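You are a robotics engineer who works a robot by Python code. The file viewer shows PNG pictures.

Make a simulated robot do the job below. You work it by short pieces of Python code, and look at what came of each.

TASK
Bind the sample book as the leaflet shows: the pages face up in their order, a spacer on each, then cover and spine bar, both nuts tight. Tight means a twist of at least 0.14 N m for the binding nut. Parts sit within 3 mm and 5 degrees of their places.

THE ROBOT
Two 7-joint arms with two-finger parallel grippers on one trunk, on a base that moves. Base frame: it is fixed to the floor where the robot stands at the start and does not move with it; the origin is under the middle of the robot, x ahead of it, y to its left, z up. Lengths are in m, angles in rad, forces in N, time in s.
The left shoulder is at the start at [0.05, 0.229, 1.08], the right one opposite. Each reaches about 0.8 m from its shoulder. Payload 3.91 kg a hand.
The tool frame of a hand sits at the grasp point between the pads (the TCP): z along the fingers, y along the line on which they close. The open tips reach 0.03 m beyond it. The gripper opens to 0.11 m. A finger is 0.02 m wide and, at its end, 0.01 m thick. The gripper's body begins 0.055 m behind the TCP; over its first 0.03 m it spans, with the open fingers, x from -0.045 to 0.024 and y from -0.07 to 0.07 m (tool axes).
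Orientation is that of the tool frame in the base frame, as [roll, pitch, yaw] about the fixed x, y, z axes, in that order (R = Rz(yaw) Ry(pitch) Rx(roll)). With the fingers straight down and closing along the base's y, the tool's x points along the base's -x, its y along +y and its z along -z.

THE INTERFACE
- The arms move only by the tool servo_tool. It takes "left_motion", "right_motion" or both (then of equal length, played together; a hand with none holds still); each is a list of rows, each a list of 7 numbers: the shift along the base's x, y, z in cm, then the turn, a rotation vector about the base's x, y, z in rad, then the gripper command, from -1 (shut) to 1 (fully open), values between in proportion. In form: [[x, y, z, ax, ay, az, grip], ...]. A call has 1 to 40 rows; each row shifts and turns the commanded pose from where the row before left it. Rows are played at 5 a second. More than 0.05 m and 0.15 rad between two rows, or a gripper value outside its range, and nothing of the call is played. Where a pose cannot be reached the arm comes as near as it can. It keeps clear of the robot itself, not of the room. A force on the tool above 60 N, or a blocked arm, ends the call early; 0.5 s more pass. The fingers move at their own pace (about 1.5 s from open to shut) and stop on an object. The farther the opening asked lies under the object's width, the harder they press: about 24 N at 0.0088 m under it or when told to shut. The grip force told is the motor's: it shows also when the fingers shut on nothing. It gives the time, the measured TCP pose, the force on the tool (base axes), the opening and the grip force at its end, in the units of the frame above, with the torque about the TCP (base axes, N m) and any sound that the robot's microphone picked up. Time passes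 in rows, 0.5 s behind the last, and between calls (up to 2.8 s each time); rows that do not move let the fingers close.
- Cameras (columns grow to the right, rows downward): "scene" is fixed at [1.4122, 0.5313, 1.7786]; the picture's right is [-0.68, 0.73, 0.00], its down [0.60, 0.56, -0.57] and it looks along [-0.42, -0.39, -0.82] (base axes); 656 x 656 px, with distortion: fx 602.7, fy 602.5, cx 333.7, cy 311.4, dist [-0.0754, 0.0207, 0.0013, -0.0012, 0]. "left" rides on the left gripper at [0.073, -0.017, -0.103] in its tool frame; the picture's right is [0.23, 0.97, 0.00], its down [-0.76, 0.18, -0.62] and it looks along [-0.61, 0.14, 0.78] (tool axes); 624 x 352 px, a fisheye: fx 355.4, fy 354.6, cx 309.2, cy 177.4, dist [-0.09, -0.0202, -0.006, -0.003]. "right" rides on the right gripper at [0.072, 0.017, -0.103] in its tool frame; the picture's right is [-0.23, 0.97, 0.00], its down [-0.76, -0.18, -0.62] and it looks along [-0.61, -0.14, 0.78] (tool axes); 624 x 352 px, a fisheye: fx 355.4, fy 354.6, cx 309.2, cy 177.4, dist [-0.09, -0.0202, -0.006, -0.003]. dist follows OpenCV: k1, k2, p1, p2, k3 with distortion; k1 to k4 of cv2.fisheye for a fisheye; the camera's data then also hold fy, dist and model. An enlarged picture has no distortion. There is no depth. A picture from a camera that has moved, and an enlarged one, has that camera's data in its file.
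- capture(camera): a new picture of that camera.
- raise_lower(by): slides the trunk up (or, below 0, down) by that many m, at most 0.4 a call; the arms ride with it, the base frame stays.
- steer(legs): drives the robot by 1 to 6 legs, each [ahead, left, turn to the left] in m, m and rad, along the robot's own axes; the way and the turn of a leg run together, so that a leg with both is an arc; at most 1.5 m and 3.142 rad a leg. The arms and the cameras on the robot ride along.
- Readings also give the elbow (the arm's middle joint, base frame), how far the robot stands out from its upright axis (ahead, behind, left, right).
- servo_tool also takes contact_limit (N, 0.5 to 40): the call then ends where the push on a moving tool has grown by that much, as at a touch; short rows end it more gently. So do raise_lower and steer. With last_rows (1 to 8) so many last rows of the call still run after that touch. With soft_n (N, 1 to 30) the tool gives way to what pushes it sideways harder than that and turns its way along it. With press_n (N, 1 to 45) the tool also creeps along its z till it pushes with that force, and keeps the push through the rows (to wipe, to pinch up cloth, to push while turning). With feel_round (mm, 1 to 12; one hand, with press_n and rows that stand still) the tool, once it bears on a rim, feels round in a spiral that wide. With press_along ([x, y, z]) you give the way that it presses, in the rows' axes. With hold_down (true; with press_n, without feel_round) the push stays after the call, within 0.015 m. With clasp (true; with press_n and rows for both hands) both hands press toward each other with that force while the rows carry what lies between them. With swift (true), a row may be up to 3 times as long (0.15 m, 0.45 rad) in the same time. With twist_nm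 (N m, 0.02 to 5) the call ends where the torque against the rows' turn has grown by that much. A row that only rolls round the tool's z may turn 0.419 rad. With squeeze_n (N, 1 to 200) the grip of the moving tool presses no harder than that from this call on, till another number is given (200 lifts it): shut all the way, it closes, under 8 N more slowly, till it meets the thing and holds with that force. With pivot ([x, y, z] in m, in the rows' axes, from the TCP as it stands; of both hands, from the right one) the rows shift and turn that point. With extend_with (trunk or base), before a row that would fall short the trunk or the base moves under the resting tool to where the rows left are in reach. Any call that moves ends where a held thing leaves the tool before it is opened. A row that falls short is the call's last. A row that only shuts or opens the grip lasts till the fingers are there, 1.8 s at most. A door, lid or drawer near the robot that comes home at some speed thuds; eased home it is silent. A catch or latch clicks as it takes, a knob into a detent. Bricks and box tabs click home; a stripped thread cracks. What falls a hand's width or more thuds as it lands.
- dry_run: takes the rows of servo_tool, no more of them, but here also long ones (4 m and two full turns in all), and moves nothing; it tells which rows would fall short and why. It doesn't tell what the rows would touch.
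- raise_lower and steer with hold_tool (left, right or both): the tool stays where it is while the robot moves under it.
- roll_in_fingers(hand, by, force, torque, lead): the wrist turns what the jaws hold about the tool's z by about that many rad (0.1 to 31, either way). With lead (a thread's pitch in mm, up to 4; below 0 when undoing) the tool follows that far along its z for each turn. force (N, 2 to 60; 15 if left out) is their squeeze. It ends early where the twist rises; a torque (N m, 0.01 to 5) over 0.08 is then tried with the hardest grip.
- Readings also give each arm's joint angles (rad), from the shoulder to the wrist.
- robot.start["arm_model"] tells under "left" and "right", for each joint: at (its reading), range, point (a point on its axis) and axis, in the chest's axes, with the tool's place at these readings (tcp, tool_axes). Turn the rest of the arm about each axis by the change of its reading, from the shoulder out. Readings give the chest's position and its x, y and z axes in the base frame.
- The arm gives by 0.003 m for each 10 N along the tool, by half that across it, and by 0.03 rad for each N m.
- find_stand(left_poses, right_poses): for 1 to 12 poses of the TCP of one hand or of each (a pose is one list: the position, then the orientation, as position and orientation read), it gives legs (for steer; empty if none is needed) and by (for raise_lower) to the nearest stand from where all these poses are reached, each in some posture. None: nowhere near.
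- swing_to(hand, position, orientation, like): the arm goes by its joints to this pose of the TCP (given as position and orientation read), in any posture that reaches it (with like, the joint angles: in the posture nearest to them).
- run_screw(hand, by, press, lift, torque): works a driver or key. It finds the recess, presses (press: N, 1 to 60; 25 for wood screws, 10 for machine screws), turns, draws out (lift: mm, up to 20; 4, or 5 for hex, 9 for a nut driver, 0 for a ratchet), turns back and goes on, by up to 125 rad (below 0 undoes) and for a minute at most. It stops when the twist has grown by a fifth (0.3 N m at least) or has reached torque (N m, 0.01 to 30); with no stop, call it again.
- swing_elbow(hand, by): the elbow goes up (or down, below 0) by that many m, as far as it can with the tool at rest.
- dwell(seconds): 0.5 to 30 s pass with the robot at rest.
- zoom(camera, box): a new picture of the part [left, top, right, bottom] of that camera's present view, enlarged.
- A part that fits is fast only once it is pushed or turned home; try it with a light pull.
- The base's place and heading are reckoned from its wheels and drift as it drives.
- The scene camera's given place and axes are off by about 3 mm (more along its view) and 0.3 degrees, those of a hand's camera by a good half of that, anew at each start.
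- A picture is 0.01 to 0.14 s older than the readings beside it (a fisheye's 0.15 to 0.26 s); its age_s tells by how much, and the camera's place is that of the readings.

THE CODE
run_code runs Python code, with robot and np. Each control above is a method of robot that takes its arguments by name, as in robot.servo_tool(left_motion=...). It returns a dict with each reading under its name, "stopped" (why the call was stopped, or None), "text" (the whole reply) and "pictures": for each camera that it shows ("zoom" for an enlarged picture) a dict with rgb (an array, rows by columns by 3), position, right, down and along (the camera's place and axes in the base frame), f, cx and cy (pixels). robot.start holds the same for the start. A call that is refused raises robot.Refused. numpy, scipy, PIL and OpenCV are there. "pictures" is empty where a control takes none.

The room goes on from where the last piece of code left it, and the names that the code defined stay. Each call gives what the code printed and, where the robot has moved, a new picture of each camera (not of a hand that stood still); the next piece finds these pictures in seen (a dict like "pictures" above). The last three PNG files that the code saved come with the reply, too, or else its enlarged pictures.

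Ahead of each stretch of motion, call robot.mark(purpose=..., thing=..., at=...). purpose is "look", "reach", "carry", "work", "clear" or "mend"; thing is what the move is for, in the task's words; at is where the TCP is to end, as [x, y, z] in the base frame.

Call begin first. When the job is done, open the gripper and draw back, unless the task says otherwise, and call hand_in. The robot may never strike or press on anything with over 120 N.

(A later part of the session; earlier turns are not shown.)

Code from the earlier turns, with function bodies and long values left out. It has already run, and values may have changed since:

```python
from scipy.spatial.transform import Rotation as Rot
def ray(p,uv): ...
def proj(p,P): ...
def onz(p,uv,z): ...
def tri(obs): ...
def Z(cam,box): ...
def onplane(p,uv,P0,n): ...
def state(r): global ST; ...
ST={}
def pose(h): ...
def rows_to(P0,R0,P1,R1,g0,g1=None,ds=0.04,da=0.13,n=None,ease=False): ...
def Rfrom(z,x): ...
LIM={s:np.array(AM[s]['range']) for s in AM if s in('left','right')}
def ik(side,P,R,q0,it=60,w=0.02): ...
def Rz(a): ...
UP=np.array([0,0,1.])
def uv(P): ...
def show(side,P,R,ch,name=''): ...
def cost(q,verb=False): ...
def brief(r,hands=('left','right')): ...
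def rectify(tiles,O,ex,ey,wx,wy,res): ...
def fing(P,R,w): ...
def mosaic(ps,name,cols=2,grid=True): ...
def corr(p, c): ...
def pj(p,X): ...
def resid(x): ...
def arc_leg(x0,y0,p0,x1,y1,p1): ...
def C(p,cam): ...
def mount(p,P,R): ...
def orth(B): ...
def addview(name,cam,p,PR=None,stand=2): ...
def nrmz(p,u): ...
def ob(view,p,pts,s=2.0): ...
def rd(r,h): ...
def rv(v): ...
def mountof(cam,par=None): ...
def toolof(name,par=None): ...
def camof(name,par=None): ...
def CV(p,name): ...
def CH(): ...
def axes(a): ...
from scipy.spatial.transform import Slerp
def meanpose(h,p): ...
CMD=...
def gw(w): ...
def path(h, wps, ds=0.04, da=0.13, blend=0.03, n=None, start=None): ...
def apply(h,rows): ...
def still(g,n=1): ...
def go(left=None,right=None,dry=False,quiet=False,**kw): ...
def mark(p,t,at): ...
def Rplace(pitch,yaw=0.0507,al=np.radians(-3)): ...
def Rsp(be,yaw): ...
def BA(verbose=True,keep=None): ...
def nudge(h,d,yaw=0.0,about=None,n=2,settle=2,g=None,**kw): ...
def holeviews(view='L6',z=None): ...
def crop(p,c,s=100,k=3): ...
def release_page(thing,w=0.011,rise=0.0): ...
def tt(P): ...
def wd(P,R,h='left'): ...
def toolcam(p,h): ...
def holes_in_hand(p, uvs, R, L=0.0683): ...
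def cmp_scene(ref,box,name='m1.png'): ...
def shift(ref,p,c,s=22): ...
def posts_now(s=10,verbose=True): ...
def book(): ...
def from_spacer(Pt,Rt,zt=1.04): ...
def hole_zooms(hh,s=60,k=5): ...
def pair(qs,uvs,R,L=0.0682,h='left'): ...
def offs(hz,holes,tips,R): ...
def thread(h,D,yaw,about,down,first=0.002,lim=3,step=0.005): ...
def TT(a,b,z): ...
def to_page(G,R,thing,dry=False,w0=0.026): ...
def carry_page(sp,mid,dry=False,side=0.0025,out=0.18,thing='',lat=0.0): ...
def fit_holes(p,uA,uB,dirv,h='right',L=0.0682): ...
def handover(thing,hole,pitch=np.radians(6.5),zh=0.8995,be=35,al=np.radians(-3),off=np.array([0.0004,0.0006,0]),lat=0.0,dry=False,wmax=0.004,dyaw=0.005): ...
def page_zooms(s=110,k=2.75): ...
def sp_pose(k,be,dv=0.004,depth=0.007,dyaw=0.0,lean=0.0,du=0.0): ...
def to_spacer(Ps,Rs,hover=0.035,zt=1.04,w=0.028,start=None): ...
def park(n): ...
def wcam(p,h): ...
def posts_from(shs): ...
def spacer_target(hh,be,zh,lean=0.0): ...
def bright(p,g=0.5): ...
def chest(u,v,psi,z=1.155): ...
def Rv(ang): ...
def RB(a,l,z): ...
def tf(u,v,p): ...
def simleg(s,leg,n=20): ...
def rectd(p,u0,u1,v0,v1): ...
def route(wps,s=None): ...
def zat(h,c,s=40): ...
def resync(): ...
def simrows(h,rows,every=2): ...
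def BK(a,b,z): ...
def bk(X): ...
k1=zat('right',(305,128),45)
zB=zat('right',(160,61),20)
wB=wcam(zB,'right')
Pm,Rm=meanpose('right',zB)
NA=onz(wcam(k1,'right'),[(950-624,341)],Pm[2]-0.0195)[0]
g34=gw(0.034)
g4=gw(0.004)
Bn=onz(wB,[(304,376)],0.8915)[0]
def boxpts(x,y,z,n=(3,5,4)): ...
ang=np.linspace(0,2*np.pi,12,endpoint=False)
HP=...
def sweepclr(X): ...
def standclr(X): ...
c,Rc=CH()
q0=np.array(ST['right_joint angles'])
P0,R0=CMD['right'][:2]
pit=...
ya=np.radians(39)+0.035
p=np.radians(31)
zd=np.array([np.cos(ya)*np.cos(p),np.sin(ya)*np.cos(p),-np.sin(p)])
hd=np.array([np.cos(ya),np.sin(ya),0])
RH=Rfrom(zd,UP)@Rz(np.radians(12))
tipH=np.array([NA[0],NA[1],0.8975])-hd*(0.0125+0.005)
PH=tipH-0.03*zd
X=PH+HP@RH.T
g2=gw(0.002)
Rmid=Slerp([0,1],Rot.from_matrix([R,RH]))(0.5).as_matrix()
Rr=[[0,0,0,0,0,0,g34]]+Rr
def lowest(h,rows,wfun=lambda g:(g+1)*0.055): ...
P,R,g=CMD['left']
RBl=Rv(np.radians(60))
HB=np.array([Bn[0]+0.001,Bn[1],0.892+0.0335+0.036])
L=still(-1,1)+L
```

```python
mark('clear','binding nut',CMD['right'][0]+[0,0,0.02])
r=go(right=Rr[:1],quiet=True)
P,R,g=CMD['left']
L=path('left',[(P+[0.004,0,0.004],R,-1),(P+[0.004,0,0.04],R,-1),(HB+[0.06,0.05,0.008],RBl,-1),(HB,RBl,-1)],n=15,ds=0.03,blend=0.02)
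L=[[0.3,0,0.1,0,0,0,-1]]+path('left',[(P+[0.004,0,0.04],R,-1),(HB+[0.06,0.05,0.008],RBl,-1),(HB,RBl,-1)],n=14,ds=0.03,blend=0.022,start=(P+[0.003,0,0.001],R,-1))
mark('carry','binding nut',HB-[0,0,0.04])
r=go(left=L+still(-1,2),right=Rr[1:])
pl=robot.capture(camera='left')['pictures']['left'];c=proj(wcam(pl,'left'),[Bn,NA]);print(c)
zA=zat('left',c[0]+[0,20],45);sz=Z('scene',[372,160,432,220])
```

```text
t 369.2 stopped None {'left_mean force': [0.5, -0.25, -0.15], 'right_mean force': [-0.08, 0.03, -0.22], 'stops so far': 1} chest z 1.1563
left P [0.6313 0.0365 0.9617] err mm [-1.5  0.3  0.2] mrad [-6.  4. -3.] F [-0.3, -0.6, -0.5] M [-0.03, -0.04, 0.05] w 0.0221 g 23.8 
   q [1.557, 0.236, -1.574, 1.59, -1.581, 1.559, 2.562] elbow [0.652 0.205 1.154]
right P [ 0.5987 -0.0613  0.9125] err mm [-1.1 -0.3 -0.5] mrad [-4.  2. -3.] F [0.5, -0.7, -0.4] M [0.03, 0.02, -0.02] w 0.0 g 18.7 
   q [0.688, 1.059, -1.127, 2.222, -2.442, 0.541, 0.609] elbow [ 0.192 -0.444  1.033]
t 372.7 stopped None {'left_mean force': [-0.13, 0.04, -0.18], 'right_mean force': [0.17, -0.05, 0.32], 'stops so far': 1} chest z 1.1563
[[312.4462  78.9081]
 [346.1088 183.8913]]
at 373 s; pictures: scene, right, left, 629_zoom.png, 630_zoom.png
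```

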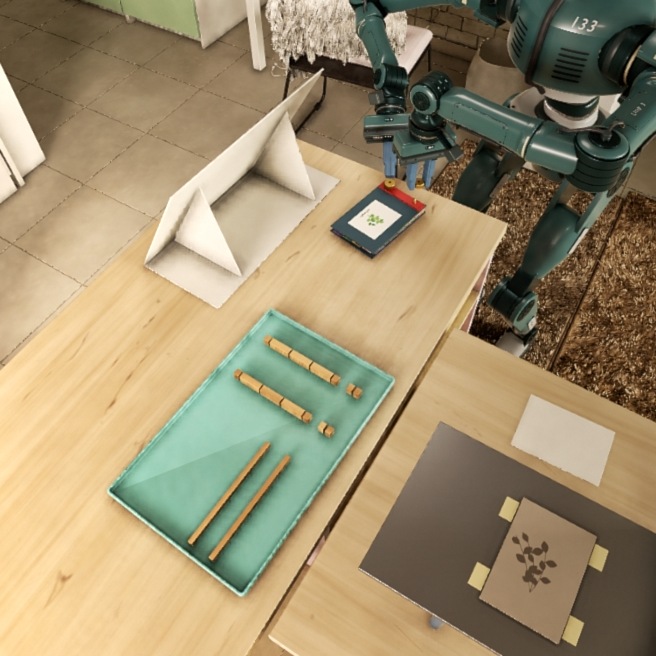

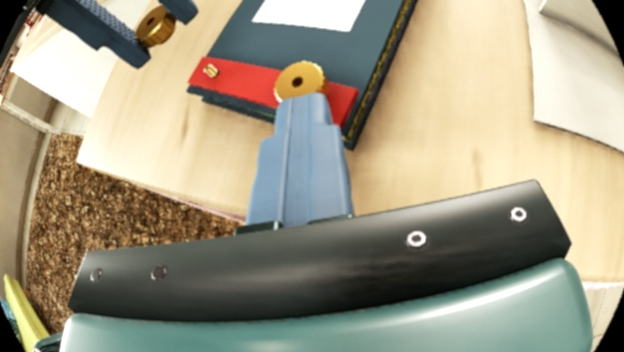

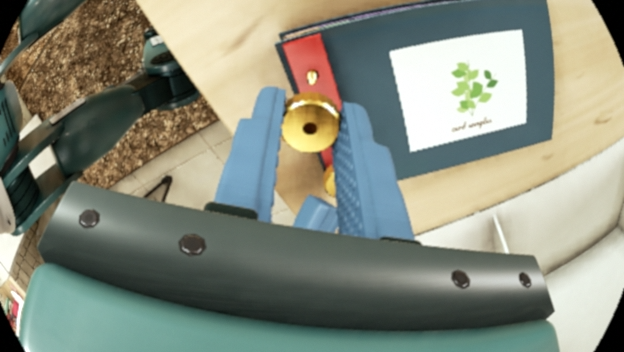

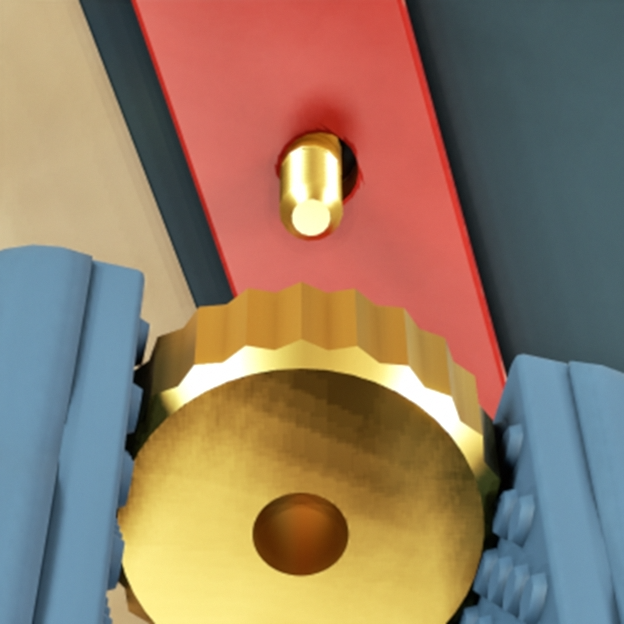

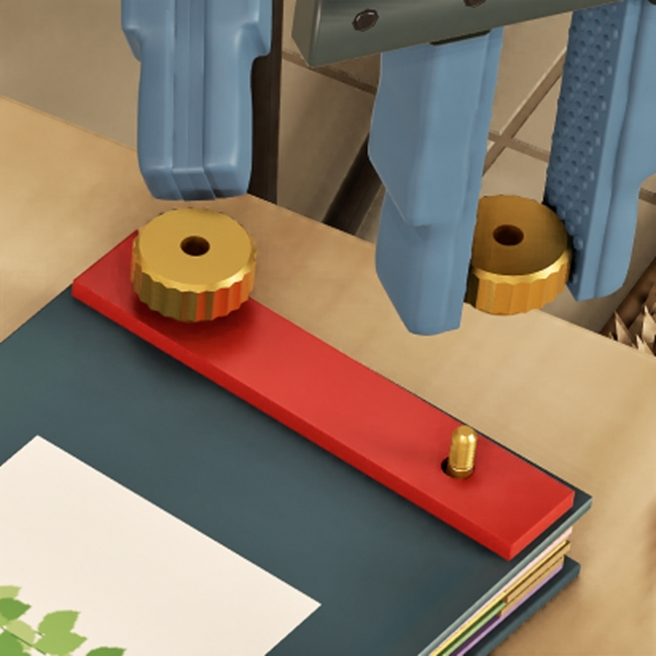

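```python
zr1=Z('right',[135,2,179,46]);zr2=Z('right',[194,54,230,90]);zr3=Z('right',[262,50,342,130])
```

```text
at 373 s; pictures: 632_zoom.png, 633_zoom.png, 634_zoom.png
```

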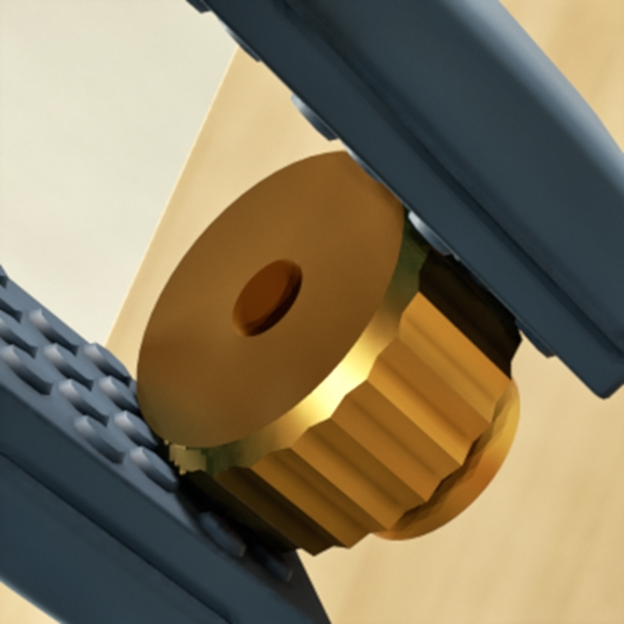

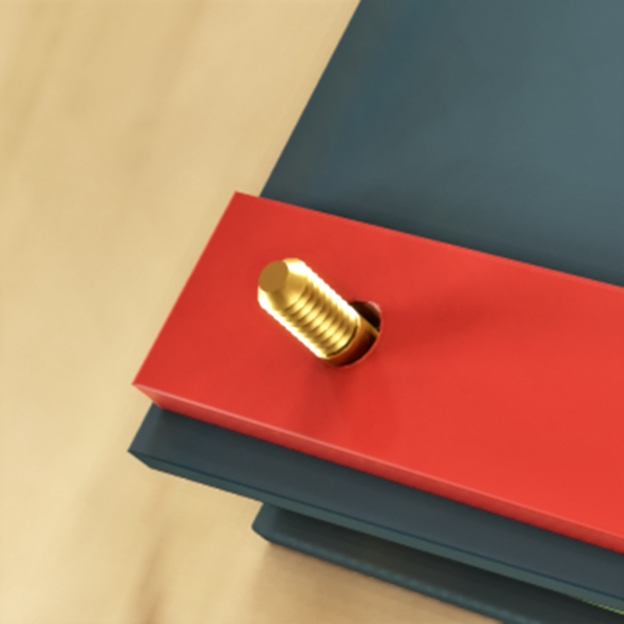

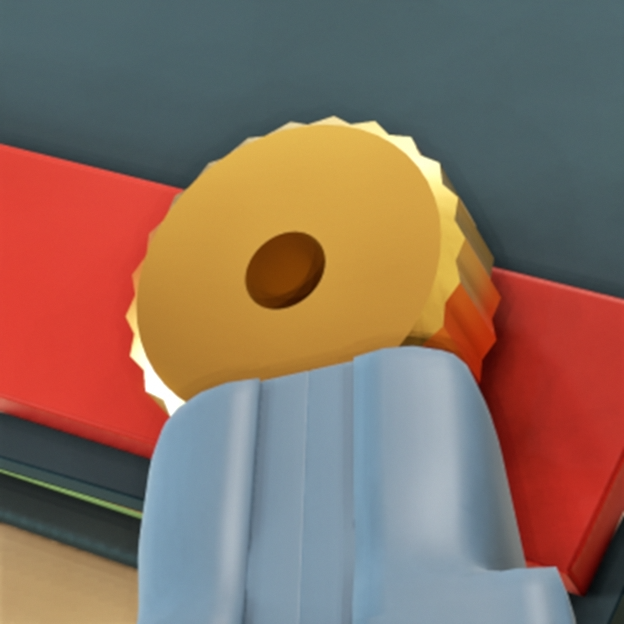

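```python
cl=wcam(zA,'left');sc=CV(sz,'sc');r1,r2,r3=[wcam(z,'right') for z in(zr1,zr2,zr3)]
pB,e1=tri([(cl,[(311,217)]),(r2,[(274,276)])]);hB,e2=tri([(cl,[(300.5,534)]),(r1,[(267,297)])]);print(pB,e1,hB,e2,'post-hole',((pB-hB)*1000).round(2))
def rel(obs,X0):
    A_=np.zeros((3,3));b_=np.zeros(3)
    for (p1,u1),(p2,u2) in obs:
        d1=ray(p1,[u1])[0];d2=ray(p2,[u2])[0];o=np.array(p1['position']);X1=o+d1*((X0-o)@d1);M=np.eye(3)-np.outer(d2,d2);A_+=M;b_+=M@(np.array(p2['position'])-X1)
    return np.linalg.solve(A_,b_)
oL=((cl,(311,217)),(cl,(300.5,534)));oR=((r2,(274,276)),(r1,(267,297)));oS=((sc,(465,431)),(sc,(508,236)))
for o in([oL,oR],[oL,oS],[oR,oS],[oL,oR,oS]): print('hole-post',(rel(o,pB)*1000).round(2))
Pl,Rl=meanpose('left',zA);print('left',Pl,Rl[:,2],'nut in tool',Rl.T@(hB-Pl))
nA,e=tri([(r3,[(285.5,270)]),(sc,[(195,246)])]);Pr,Rr_=meanpose('right',zr3);print(nA,e,onz(r3,[(285.5,270)],0.8975),onz(r3,[(285.5,270)],pB[2]+0.0045))
nA=onz(r3,[(285.5,270)],pB[2]+0.0045)[0];edge=nA-hd*0.0124-[0,0,0.0012];print('nut edge in right tool',Rr_.T@(edge-Pr))
# finger tip edge seen by scene
print('tip edge',onplane(toolcam(zr3,'right'),[(305,369)],np.array([0.009,0,0]),np.array([1.,0,0])))
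```

```text
[0.6315 0.0349 0.8924] [0.00030147354872669035, 0.00030147354872678235] [0.6312 0.037  0.9431] [0.00011735634196970716, 0.00011735634196948975] post-hole [  0.27  -2.14 -50.76]
hole-post [-0.27  2.14 50.76]
hole-post [ 0.15  3.09 52.  ]
hole-post [-0.58  2.57 50.76]
hole-post [-0.39  2.43 50.87]
left [0.6308 0.0365 0.9611] [-0.0038 -0.006  -1.    ] nut in tool [0.0007 0.0001 0.018 ]
[ 0.6298 -0.0345  0.9012] [0.0014717184631476345, 0.0014717184631475328] [[ 0.6323 -0.0331  0.8975]] [[ 0.6326 -0.0326  0.8969]]
nut edge in right tool [ 0.0026 -0.0003  0.0363]
tip edge [[ 0.009  -0.0005  0.0324]]
at 373 s; pictures: none, as the robot has not moved
```

```python
P,R,g=CMD['left'];L=path('left',[(P+[0.0004,-0.0023,-0.035],None,None)],n=5)
P,R,g=CMD['right'];Rr=rows_to(P,R,P+hd*0.004,R,g,n=4)
r=go(left=L+still(-1,2),right=Rr)
pr=robot.capture(camera='right')['pictures']['right'];c=proj(wcam(pr,'right'),[pB+[0,0,0.008]])[0]
zr1=zat('right',c,32);sz=Z('scene',[400,178,430,208]);zr3=Z('right',[262,50,342,130])
```

```text
left P [0.6319 0.0352 0.9248] err mm [-1.3  1.3 -1.7] mrad [-6.  4. -3.] F [-0.7, 0.6, -1.0] M [-0.01, 0.02, 0.0] w 0.0221 g 24.0 
   q [1.499, 0.223, -1.616, 1.569, -1.635, 1.504, 2.555] elbow [0.653 0.2   1.132]
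right P [ 0.6043 -0.0585  0.913 ] err mm [ 1.4 -0.1  0. ] mrad [-4.  2. -3.] F [-0.5, 0.2, -0.8] M [0.02, 0.0, 0.03] w 0.0 g 18.9 
   q [0.695, 1.042, -1.127, 2.21, -2.438, 0.55, 0.606] elbow [ 0.194 -0.445  1.034]
t 374.2 stopped None {'left_mean force': [0.51, -0.46, -0.45], 'right_mean force': [-0.27, 0.11, 0.6], 'stops so far': 1} chest z 1.1563
at 374 s; pictures: scene, right, left, 637_zoom.png, 638_zoom.png, 639_zoom.png
```

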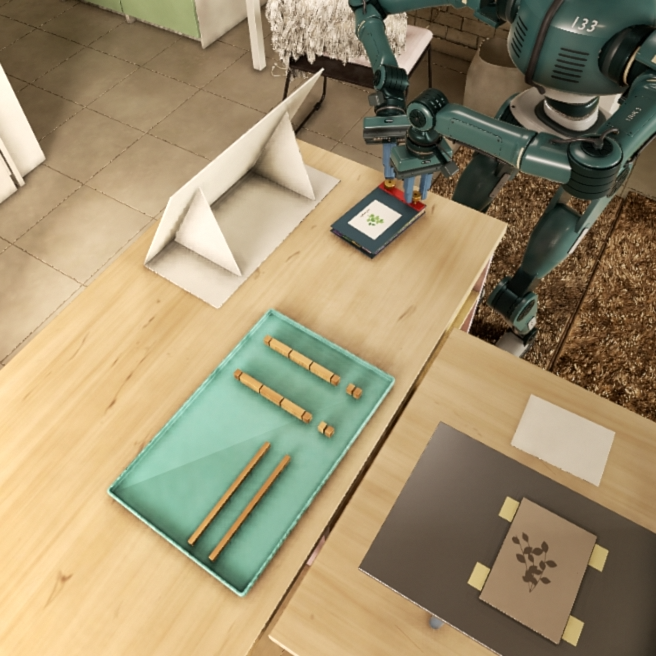

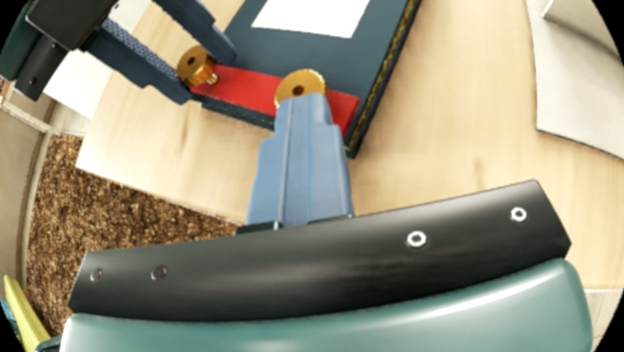

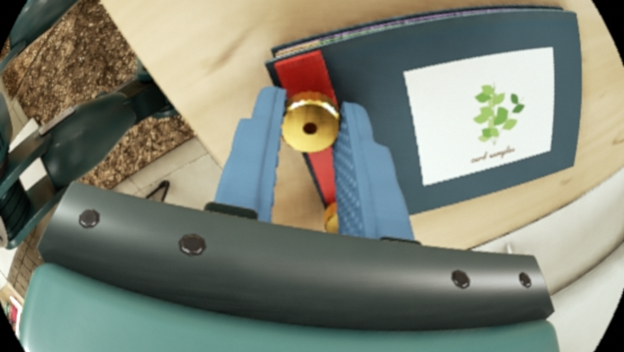

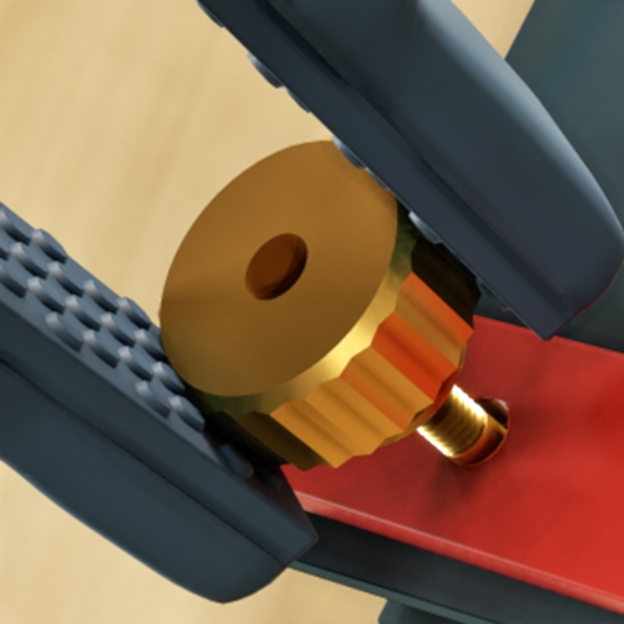

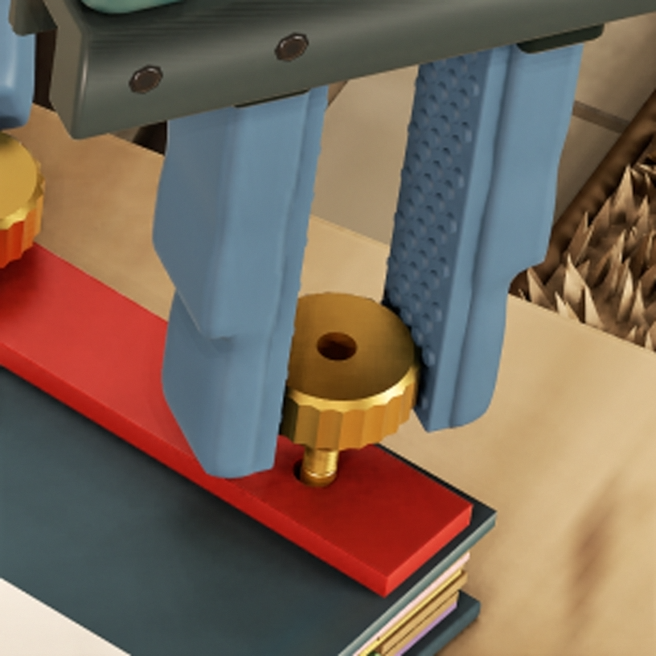

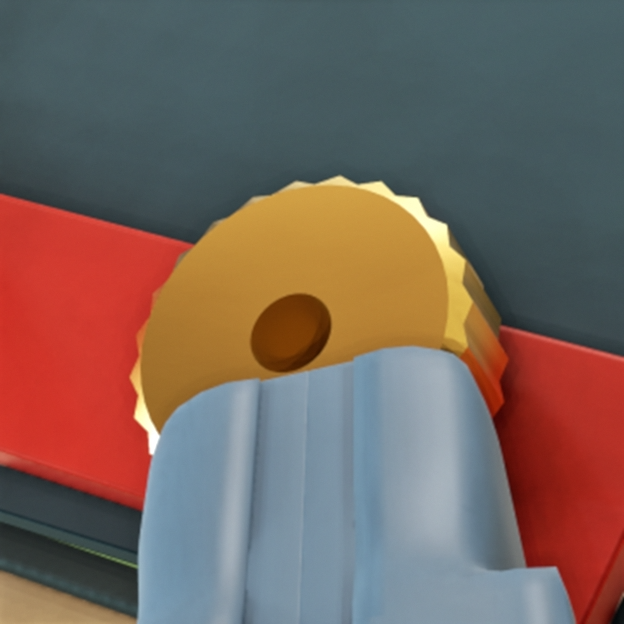

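```python
r1=wcam(zr1,'right');scn=CV(sz,'sc')
# post tip as seen before by the fixed scene camera
tS=onz(sc,[(465,431)],pB[2])[0];print('scene: post axis',proj(scn,[tS-[0,0,0.0082],tS,tS+[0,0,0.015]]))
o=[((r1,(469,437)),(r1,(276.5,266))),((scn,(320,471)),(scn,(337,346)))]
print('hole - shoulder',(rel(o,pB-[0,0,0.0082])*1000).round(2))
for hgt in(0.022,0.023,0.024):
    s0=onz(r1,[(469,437)],pB[2]-0.0082)[0];print(hgt,((onz(r1,[(276.5,266)],s0[2]+hgt)[0]-s0)*1000).round(2),((onz(scn,[(337,346)],s0[2]+hgt)[0]-onz(scn,[(320,471)],s0[2])[0])*1000).round(2))
zA2=zat('left',(311,128),45);Pl2,Rl2=meanpose('left',zA2);print('by pose',((Pl2+Rl2@[0.0007,0.0001,0.018]-pB)*1000).round(2))
r3=wcam(zr3,'right');Pr,Rr_=meanpose('right',zr3);nA=onz(r3,[(291,332)],pB[2]+0.0045)[0];print(nA,Rr_.T@(nA-hd*0.0124-[0,0,0.0012]-Pr))
```

```text
scene: post axis [[318.5644 463.7232]
 [324.5693 422.2728]
 [335.721  345.2954]]
hole - shoulder [-0.1  -0.37 24.04]
0.022 [ 0.87  2.34 22.  ] [-2.12 -1.54 22.  ]
0.023 [ 0.44  1.01 23.  ] [-1.22 -0.97 23.  ]
0.024 [ 0.01 -0.33 24.  ] [-0.32 -0.39 24.  ]
by pose [ 0.86  0.62 14.65]
[ 0.6342 -0.0314  0.8969] [-0.0005 -0.0007  0.0333]
at 374 s; pictures: 641_zoom.png
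```

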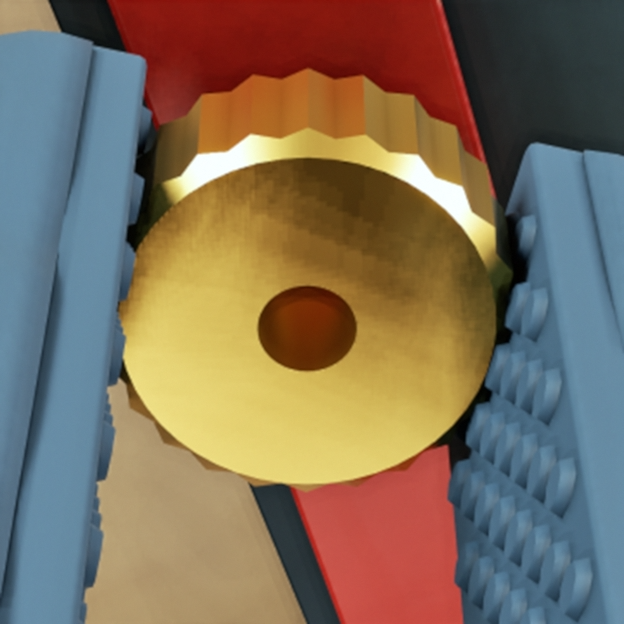

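```python
rows=[[0.0,0.01,-0.15,0,0,0,-1],[0,0,-0.15,0,0,0,-1]]+[[0,0,-0.1,0,0,0,-1]]*6+still(-1,1)
z0=ST['left_position'][2]
r=go(left=rows,contact_limit=3);print('down mm',(z0-ST['left_position'][2])*1000)
zr1=zat('right',c,32);sz=Z('scene',[400,178,430,208])
```

```text
left P [0.6317 0.0352 0.9185] err mm [0. 0. 0.] mrad [0. 0. 0.] F [-0.4, -0.4, 0.6] M [-0.01, -0.02, 0.02] w 0.0221 g 24.3 
   q [1.491, 0.223, -1.623, 1.567, -1.646, 1.496, 2.557] elbow [0.654 0.199 1.131]
t 376.4 stopped stopped in row 9 (left hand): the force on the tool changed by as much as was asked; the commanded pose now lies on the row's line, as far along as the tool got {'stops so far': 1, 'stopped in row 9 (left hand)': "the force on the tool changed by as much as was asked; the commanded pose now lies on the row's line, as far along as the tool got"} chest z 1.1563
down mm 6.299999999999972
at 376 s; pictures: scene, left, 643_zoom.png, 644_zoom.png
```

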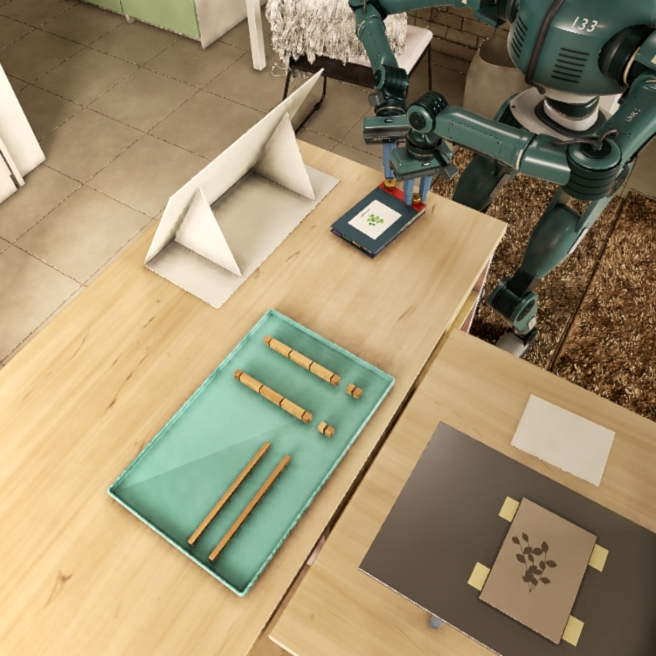

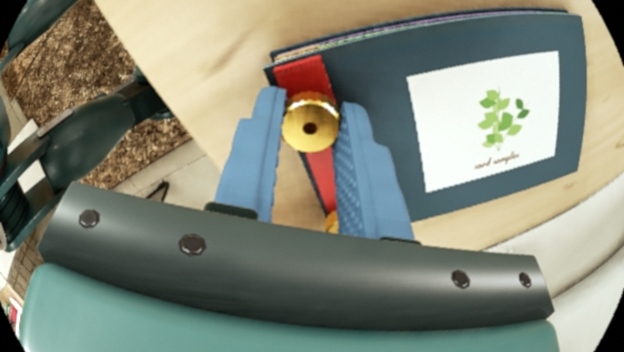

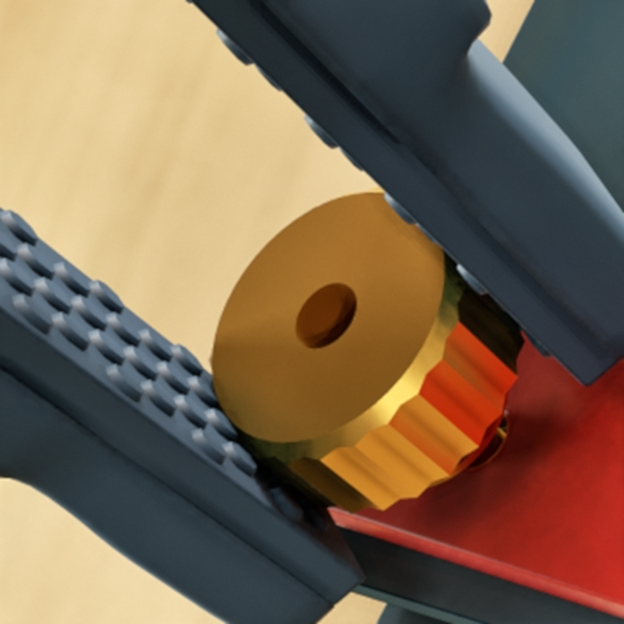

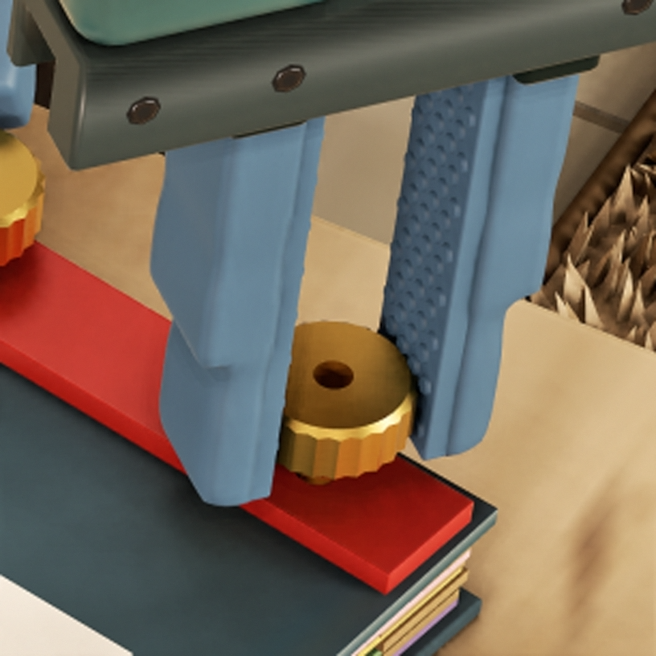

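```python
mark('work','binding nut',CMD['left'][0]-[0,0,0.003])
rows=[[0,0,0,0,0,0,-1]]*2+[[0,0,0,0,0,-0.2,-1]]+[[0,0,0,0,0,-0.39,-1]]*4+[[0,0,0,0,0,-0.2,-1]]+still(-1,1)
r=go(left=rows,press_n=4,twist_nm=0.1)
if not r['stopped']:
    r=state(robot.roll_in_fingers(hand='left',by=12.57,force=15,torque=0.2,lead=0.8));print(r['text'])
zr1=zat('right',c,32);sz=Z('scene',[372,160,432,220])
```

```text
left P [0.6319 0.0353 0.9183] err mm [0. 0. 0.] mrad [0. 0. 0.] F [-1.5, -0.4, 2.9] M [-0.04, 0.0, 0.02] w 0.0221 g 23.8 
   q [1.511, 0.213, -1.651, 1.559, -1.623, 1.484, 0.595] elbow [0.653 0.198 1.14 ]
t 378.8 stopped None {'stops so far': 1} chest z 1.1563
time: 415.9
left_position: [0.6314, 0.0334, 0.9176]
left_orientation: [3.13, 0.002, 2.22]
left_wrist_force: [-0.1, -0.4, 0.6]
left_mean force: [0.22, -0.23, -0.35]
left_moment: [0.0, 0.04, 0.02]
left_gripper_width: 0.0353
left_grip_force: 0.0
left_joint angles: [1.508, 0.211, -1.649, 1.564, -1.642, 1.484, -2.541]
left_elbow: [0.5959, 0.3295, 1.1344]
right_position: [0.6041, -0.0585, 0.913]
right_orientation: [-2.814, -0.991, 0.326]
right_wrist_force: [-1.0, 0.4, 0.1]
right_mean force: [-0.37, -0.22, 0.25]
right_moment: [-0.01, 0.01, -0.01]
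right_gripper_width: 0.0
right_grip_force: 19.2
right_joint angles: [0.695, 1.042, -1.127, 2.211, -2.438, 0.55, 0.606]
right_elbow: [0.2834, -0.3933, 1.0304]
trunk travel left (down, up): [-0.377, 0.126]
robot x, y, heading: [0.1978, 0.118, -0.165]
stands out: [0.497, 0.295, 0.331, 0.554]
chest position: [0.1983, 0.1157, 1.1563]
chest axes: [[0.9869, -0.161, 0.0], [0.161, 0.9869, 0.0], [0.0, 0.0, 1.0]]
stops so far: 1
fingers rolled: 12.566
strokes: 5
at 416 s; pictures: scene, left, 648_zoom.png, 649_zoom.png
```

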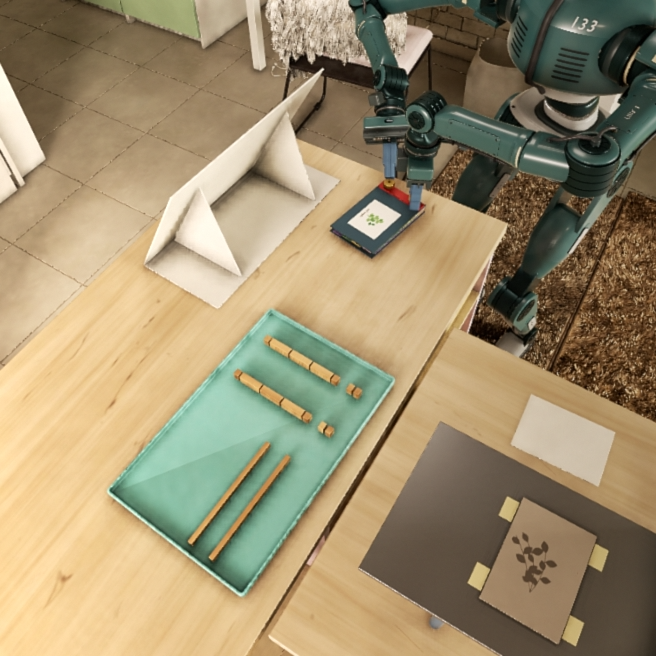

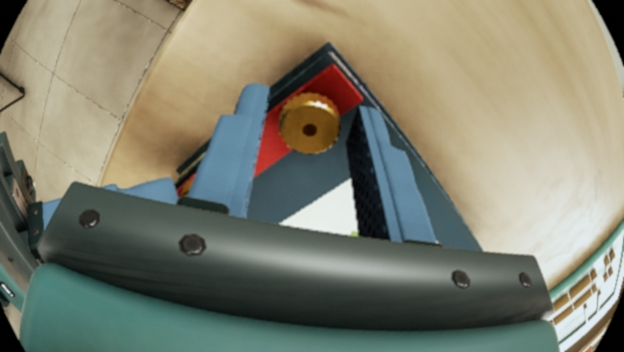

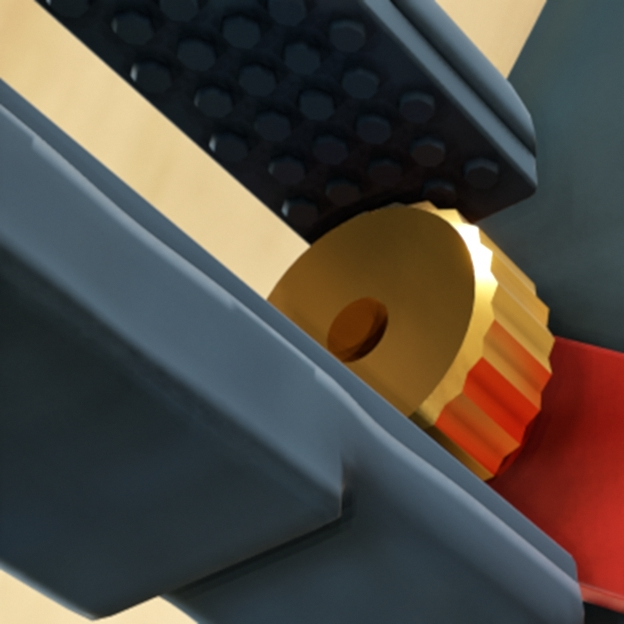

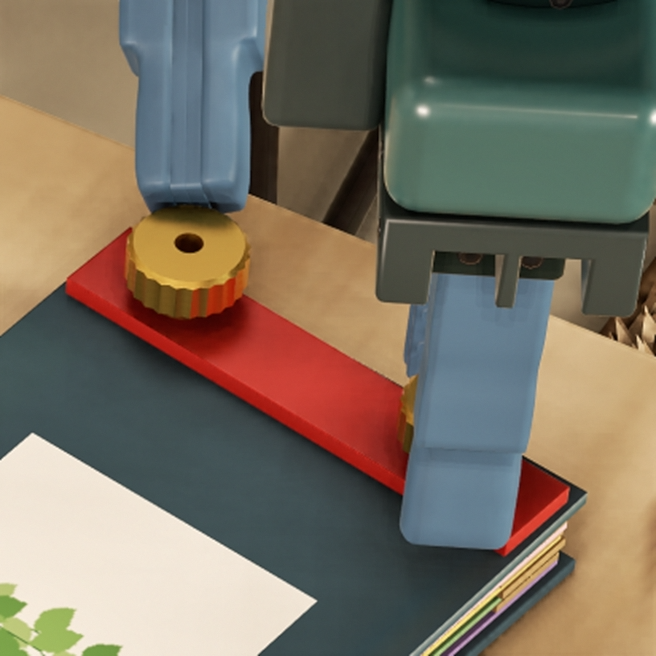

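```python
scn=CV(sz,'sc');sh=onz(scn,[(568,489)],0.883)[0]-onz(sc,[(573,492)],0.883)[0];print('shift',sh)
r1n=wcam(zr1,'right');h0=onz(r1,[(326,315)],pB[2]+0.0093)[0]
for dz in(0,0.001,0.002,0.003): print(dz,((onz(r1n,[(358,329)],h0[2]-dz)[0]-h0-sh)*1000).round(2))
zA3=zat('left',(311,128),45)
```

```text
shift [ 0.     -0.0012 -0.    ]
0 [-0.56 -2.67  0.  ]
0.001 [-0.16 -1.43 -1.  ]
0.002 [ 0.24 -0.19 -2.  ]
0.003 [ 0.64  1.05 -3.  ]
at 416 s; pictures: 651_zoom.png
```

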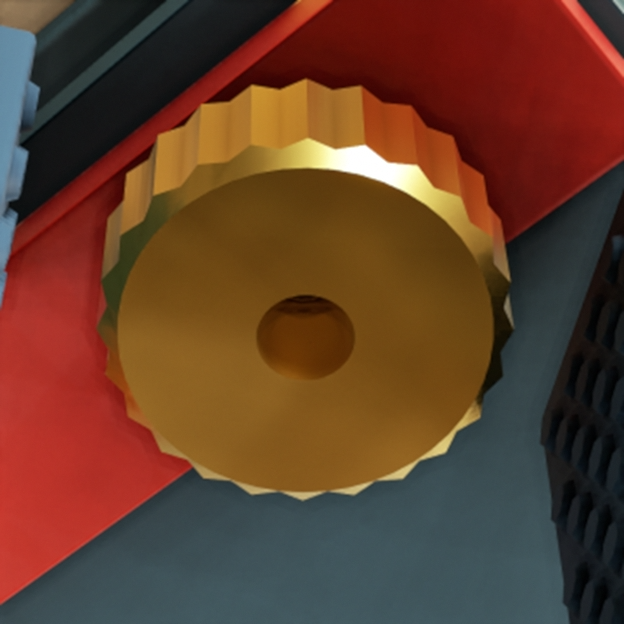

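```python
r=state(robot.roll_in_fingers(hand='left',by=19,force=15,torque=0.2,lead=0.8));print(r['text'])
zr1=zat('right',c,32);sz=Z('scene',[372,160,432,220])
```

```text
time: 466.9
left_position: [0.6349, 0.0334, 0.9166]
left_orientation: [-3.133, 0.013, -1.476]
left_wrist_force: [-0.6, -0.1, -0.7]
left_mean force: [-0.02, -0.22, -0.19]
left_moment: [0.0, -0.04, 0.0]
left_gripper_width: 0.0353
left_grip_force: 0.0
left_joint angles: [1.436, 0.211, -1.566, 1.553, -1.709, 1.56, 0.031]
left_elbow: [0.5917, 0.3298, 1.1158]
right_position: [0.604, -0.0587, 0.9131]
right_orientation: [-2.814, -0.991, 0.326]
right_wrist_force: [-0.4, -0.9, -0.2]
right_mean force: [-0.47, -0.47, 0.05]
right_moment: [-0.04, -0.02, 0.0]
right_gripper_width: 0.0
right_grip_force: 18.3
right_joint angles: [0.695, 1.042, -1.127, 2.211, -2.438, 0.55, 0.606]
right_elbow: [0.2834, -0.3933, 1.0304]
trunk travel left (down, up): [-0.377, 0.126]
robot x, y, heading: [0.1978, 0.118, -0.165]
stands out: [0.502, 0.295, 0.327, 0.554]
chest position: [0.1982, 0.1157, 1.1563]
chest axes: [[0.9869, -0.161, 0.0001], [0.161, 0.9869, 0.0001], [-0.0001, -0.0001, 1.0]]
stops so far: 1
fingers rolled: 10.856
strokes: 6
stopped: the twist at the wrist rose to the torque asked for
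at 467 s; pictures: scene, left, 653_zoom.png, 654_zoom.png
```

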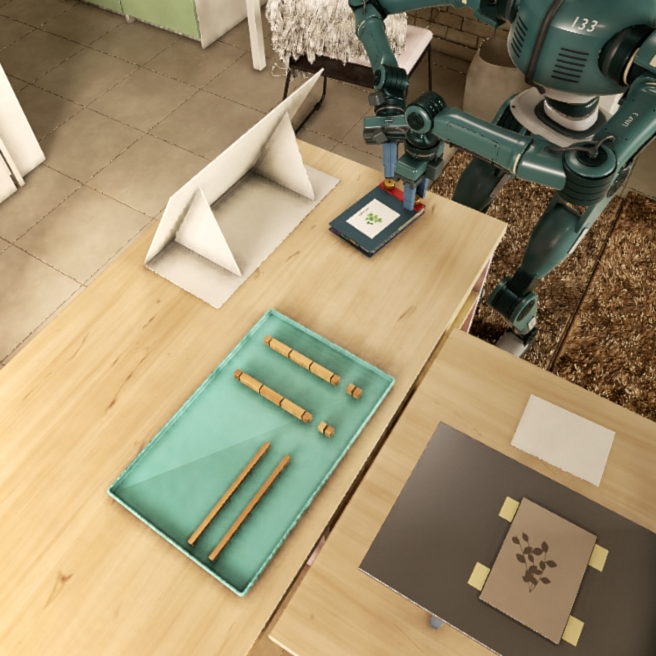

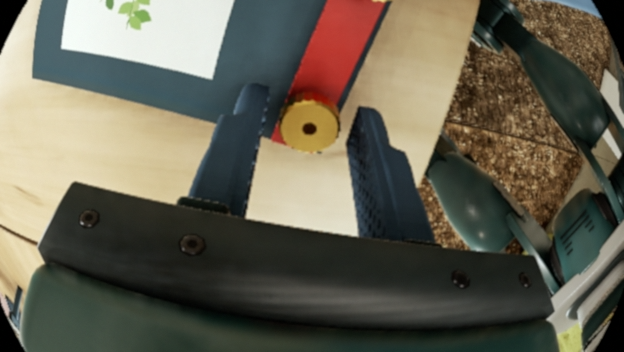

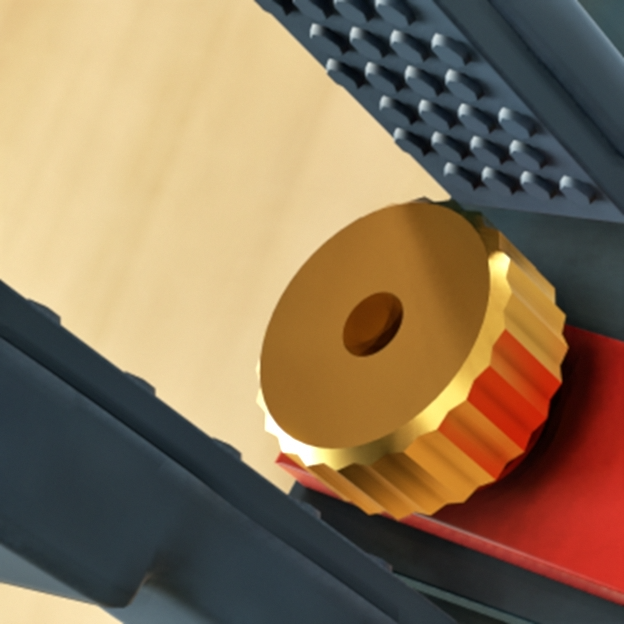

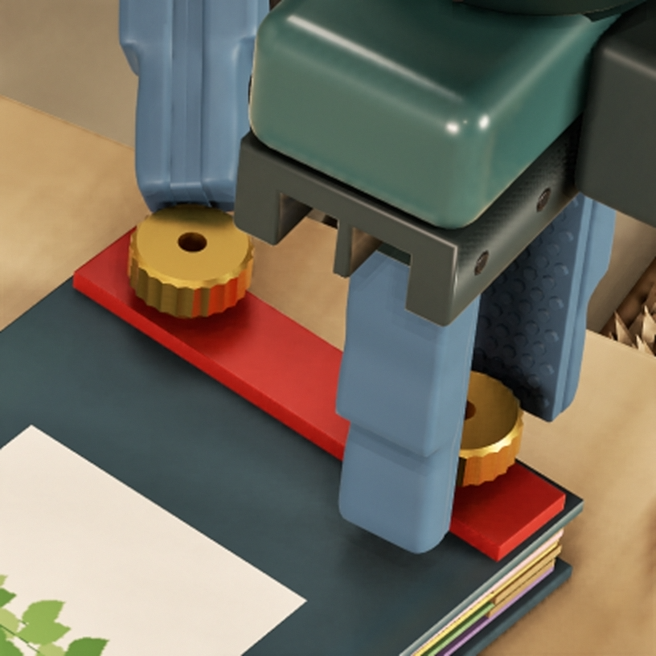

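```python
CMD['left'][0],CMD['left'][1]=pose('left');CMD['left'][2]=gw(0.0353)
k0=zat('left',(311,128),45);o0=ST['left_orientation'][2]
r=go(left=[[0,0,0,0,0,0,-1]]+[[0,0,0,0,0,-0.015,-1]]*12+still(-1,2),twist_nm=0.2)
print(o0,ST['left_orientation'],ST['right_wrist_force'],r.get('right_mean force'));print([l for l in r['text'].split('\n') if 'sound' in l or 'stopp' in l or 'twist' in l])
k1=zat('left',(311,128),45);mosaic([k0,k1],'m3.png')
```

```text
left P [0.6352 0.0338 0.9166] err mm [0. 0. 0.] mrad [0. 0. 0.] F [0.6, 0.9, -0.4] M [0.0, -0.01, -0.09] w 0.0224 g 23.5 
   q [1.438, 0.211, -1.566, 1.553, -1.709, 1.56, 0.016] elbow [0.65  0.196 1.116]
t 468.6 stopped stopped in row 4 (left hand): the torque grew by the amount asked; the commanded pose is now the measured one {'stops so far': 1, 'stopped in row 4 (left hand)': 'the torque grew by the amount asked; the commanded pose is now the measured one'} chest z 1.1563
-1.476 [-3.134, 0.014, -1.489] [-0.2, 0.6, 0.2] None
['stopped in row 4 (left hand): the torque grew by the amount asked; the commanded pose is now the measured one']
at 469 s; pictures: scene, left, m3.png
```

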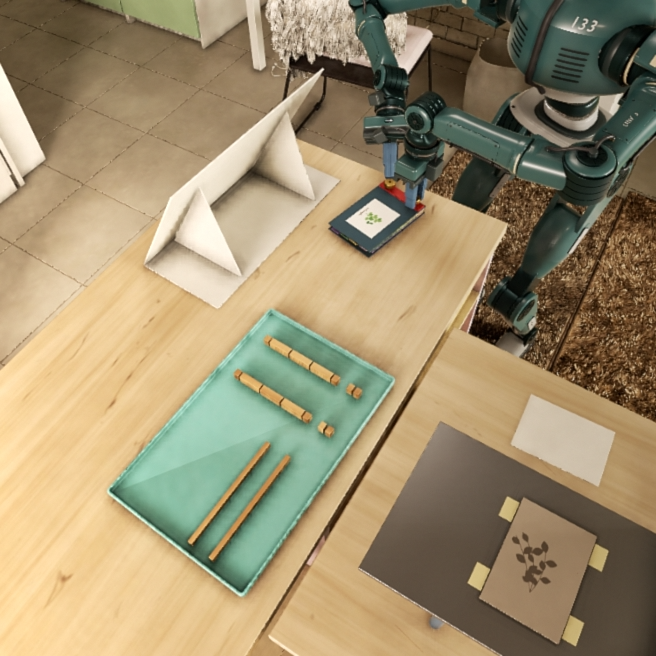

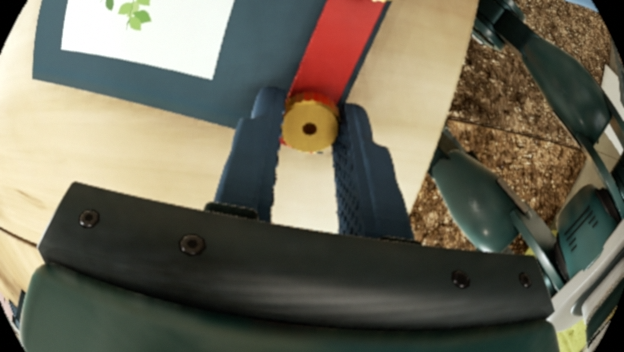

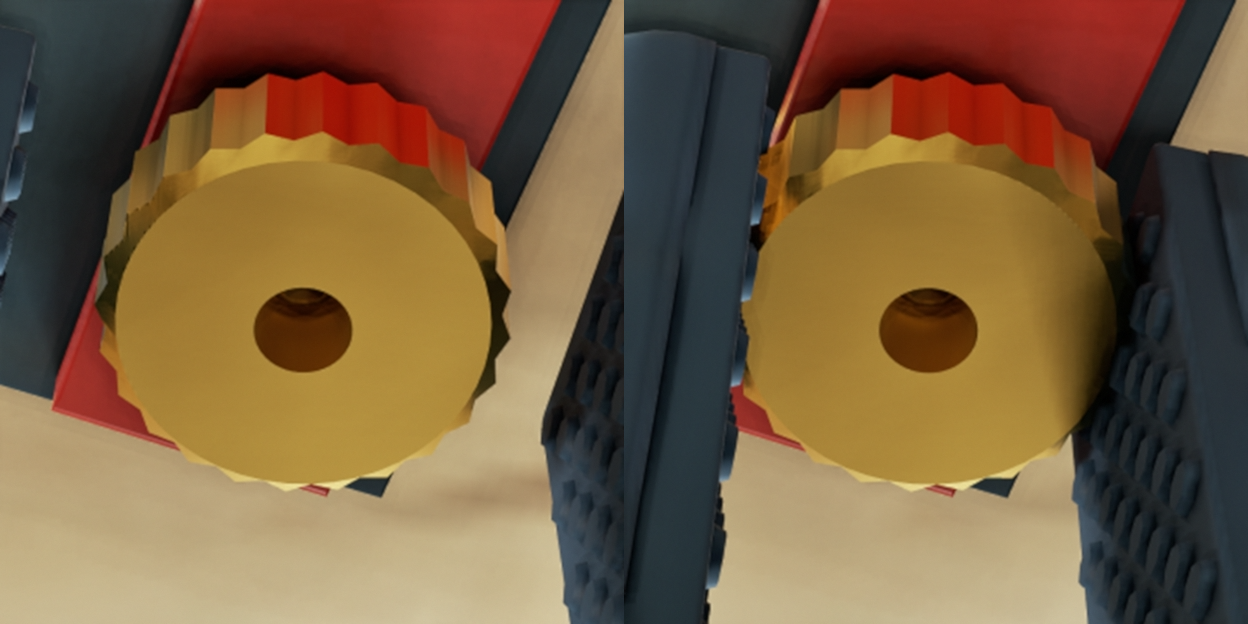

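```python
P,R,g=CMD['left'];g40=gw(0.04);mark('clear','binding nut',P+[-0.03,0.11,0.09])
r=go(left=[[0,0,0,0,0,0,g40]],quiet=True)
L=path('left',[(P+[0,0,0.04],R,g40),(P+[-0.03,0.11,0.09],R,gw(0.06))],ds=0.03,blend=0.02)
P,R,g=CMD['right']
Rr=path('right',[(P-hd*0.025+[0,0,0.004],R,g),(P-hd*0.06+[0,-0.01,0.06],R,gw(0.06))],n=len(L),blend=0.012)
go(left=L,right=Rr,dry=True)
r=go(left=L+still(gw(0.06),2),right=Rr+still(gw(0.06),2))
zf=Z('scene',[322,165,432,275])
```

```text
t 469.1 stopped None {'left_mean force': [0.38, -0.02, 0.15], 'right_mean force': [-0.18, -0.21, 0.19], 'stops so far': 1} chest z 1.1563
7 every row is in reach
left P [0.6033 0.1458 1.0074] err mm [-1.9  2.   0.8] mrad [7. 3. 6.] F [0.3, 0.6, -0.2] M [0.02, -0.03, -0.05] w 0.0601 g 0.1 
   q [1.562, 0.572, -1.429, 1.96, -1.531, 1.719, 0.07] elbow [0.657 0.309 1.16 ]
right P [ 0.5576 -0.1083  0.9733] err mm [ 0.  -0.6  0.3] mrad [-4.  2. -5.] F [0.0, -0.9, -0.4] M [0.0, 0.01, -0.02] w 0.0601 g 0.1 
   q [0.754, 1.37, -1.072, 2.403, -2.155, 0.468, 0.511] elbow [ 0.127 -0.463  1.105]
t 471.1 stopped None {'left_mean force': [0.44, 0.09, -0.08], 'right_mean force': [-0.33, 0.21, -0.33], 'stops so far': 1} chest z 1.1563
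at 471 s; pictures: scene, right, left, 663_zoom.png
```

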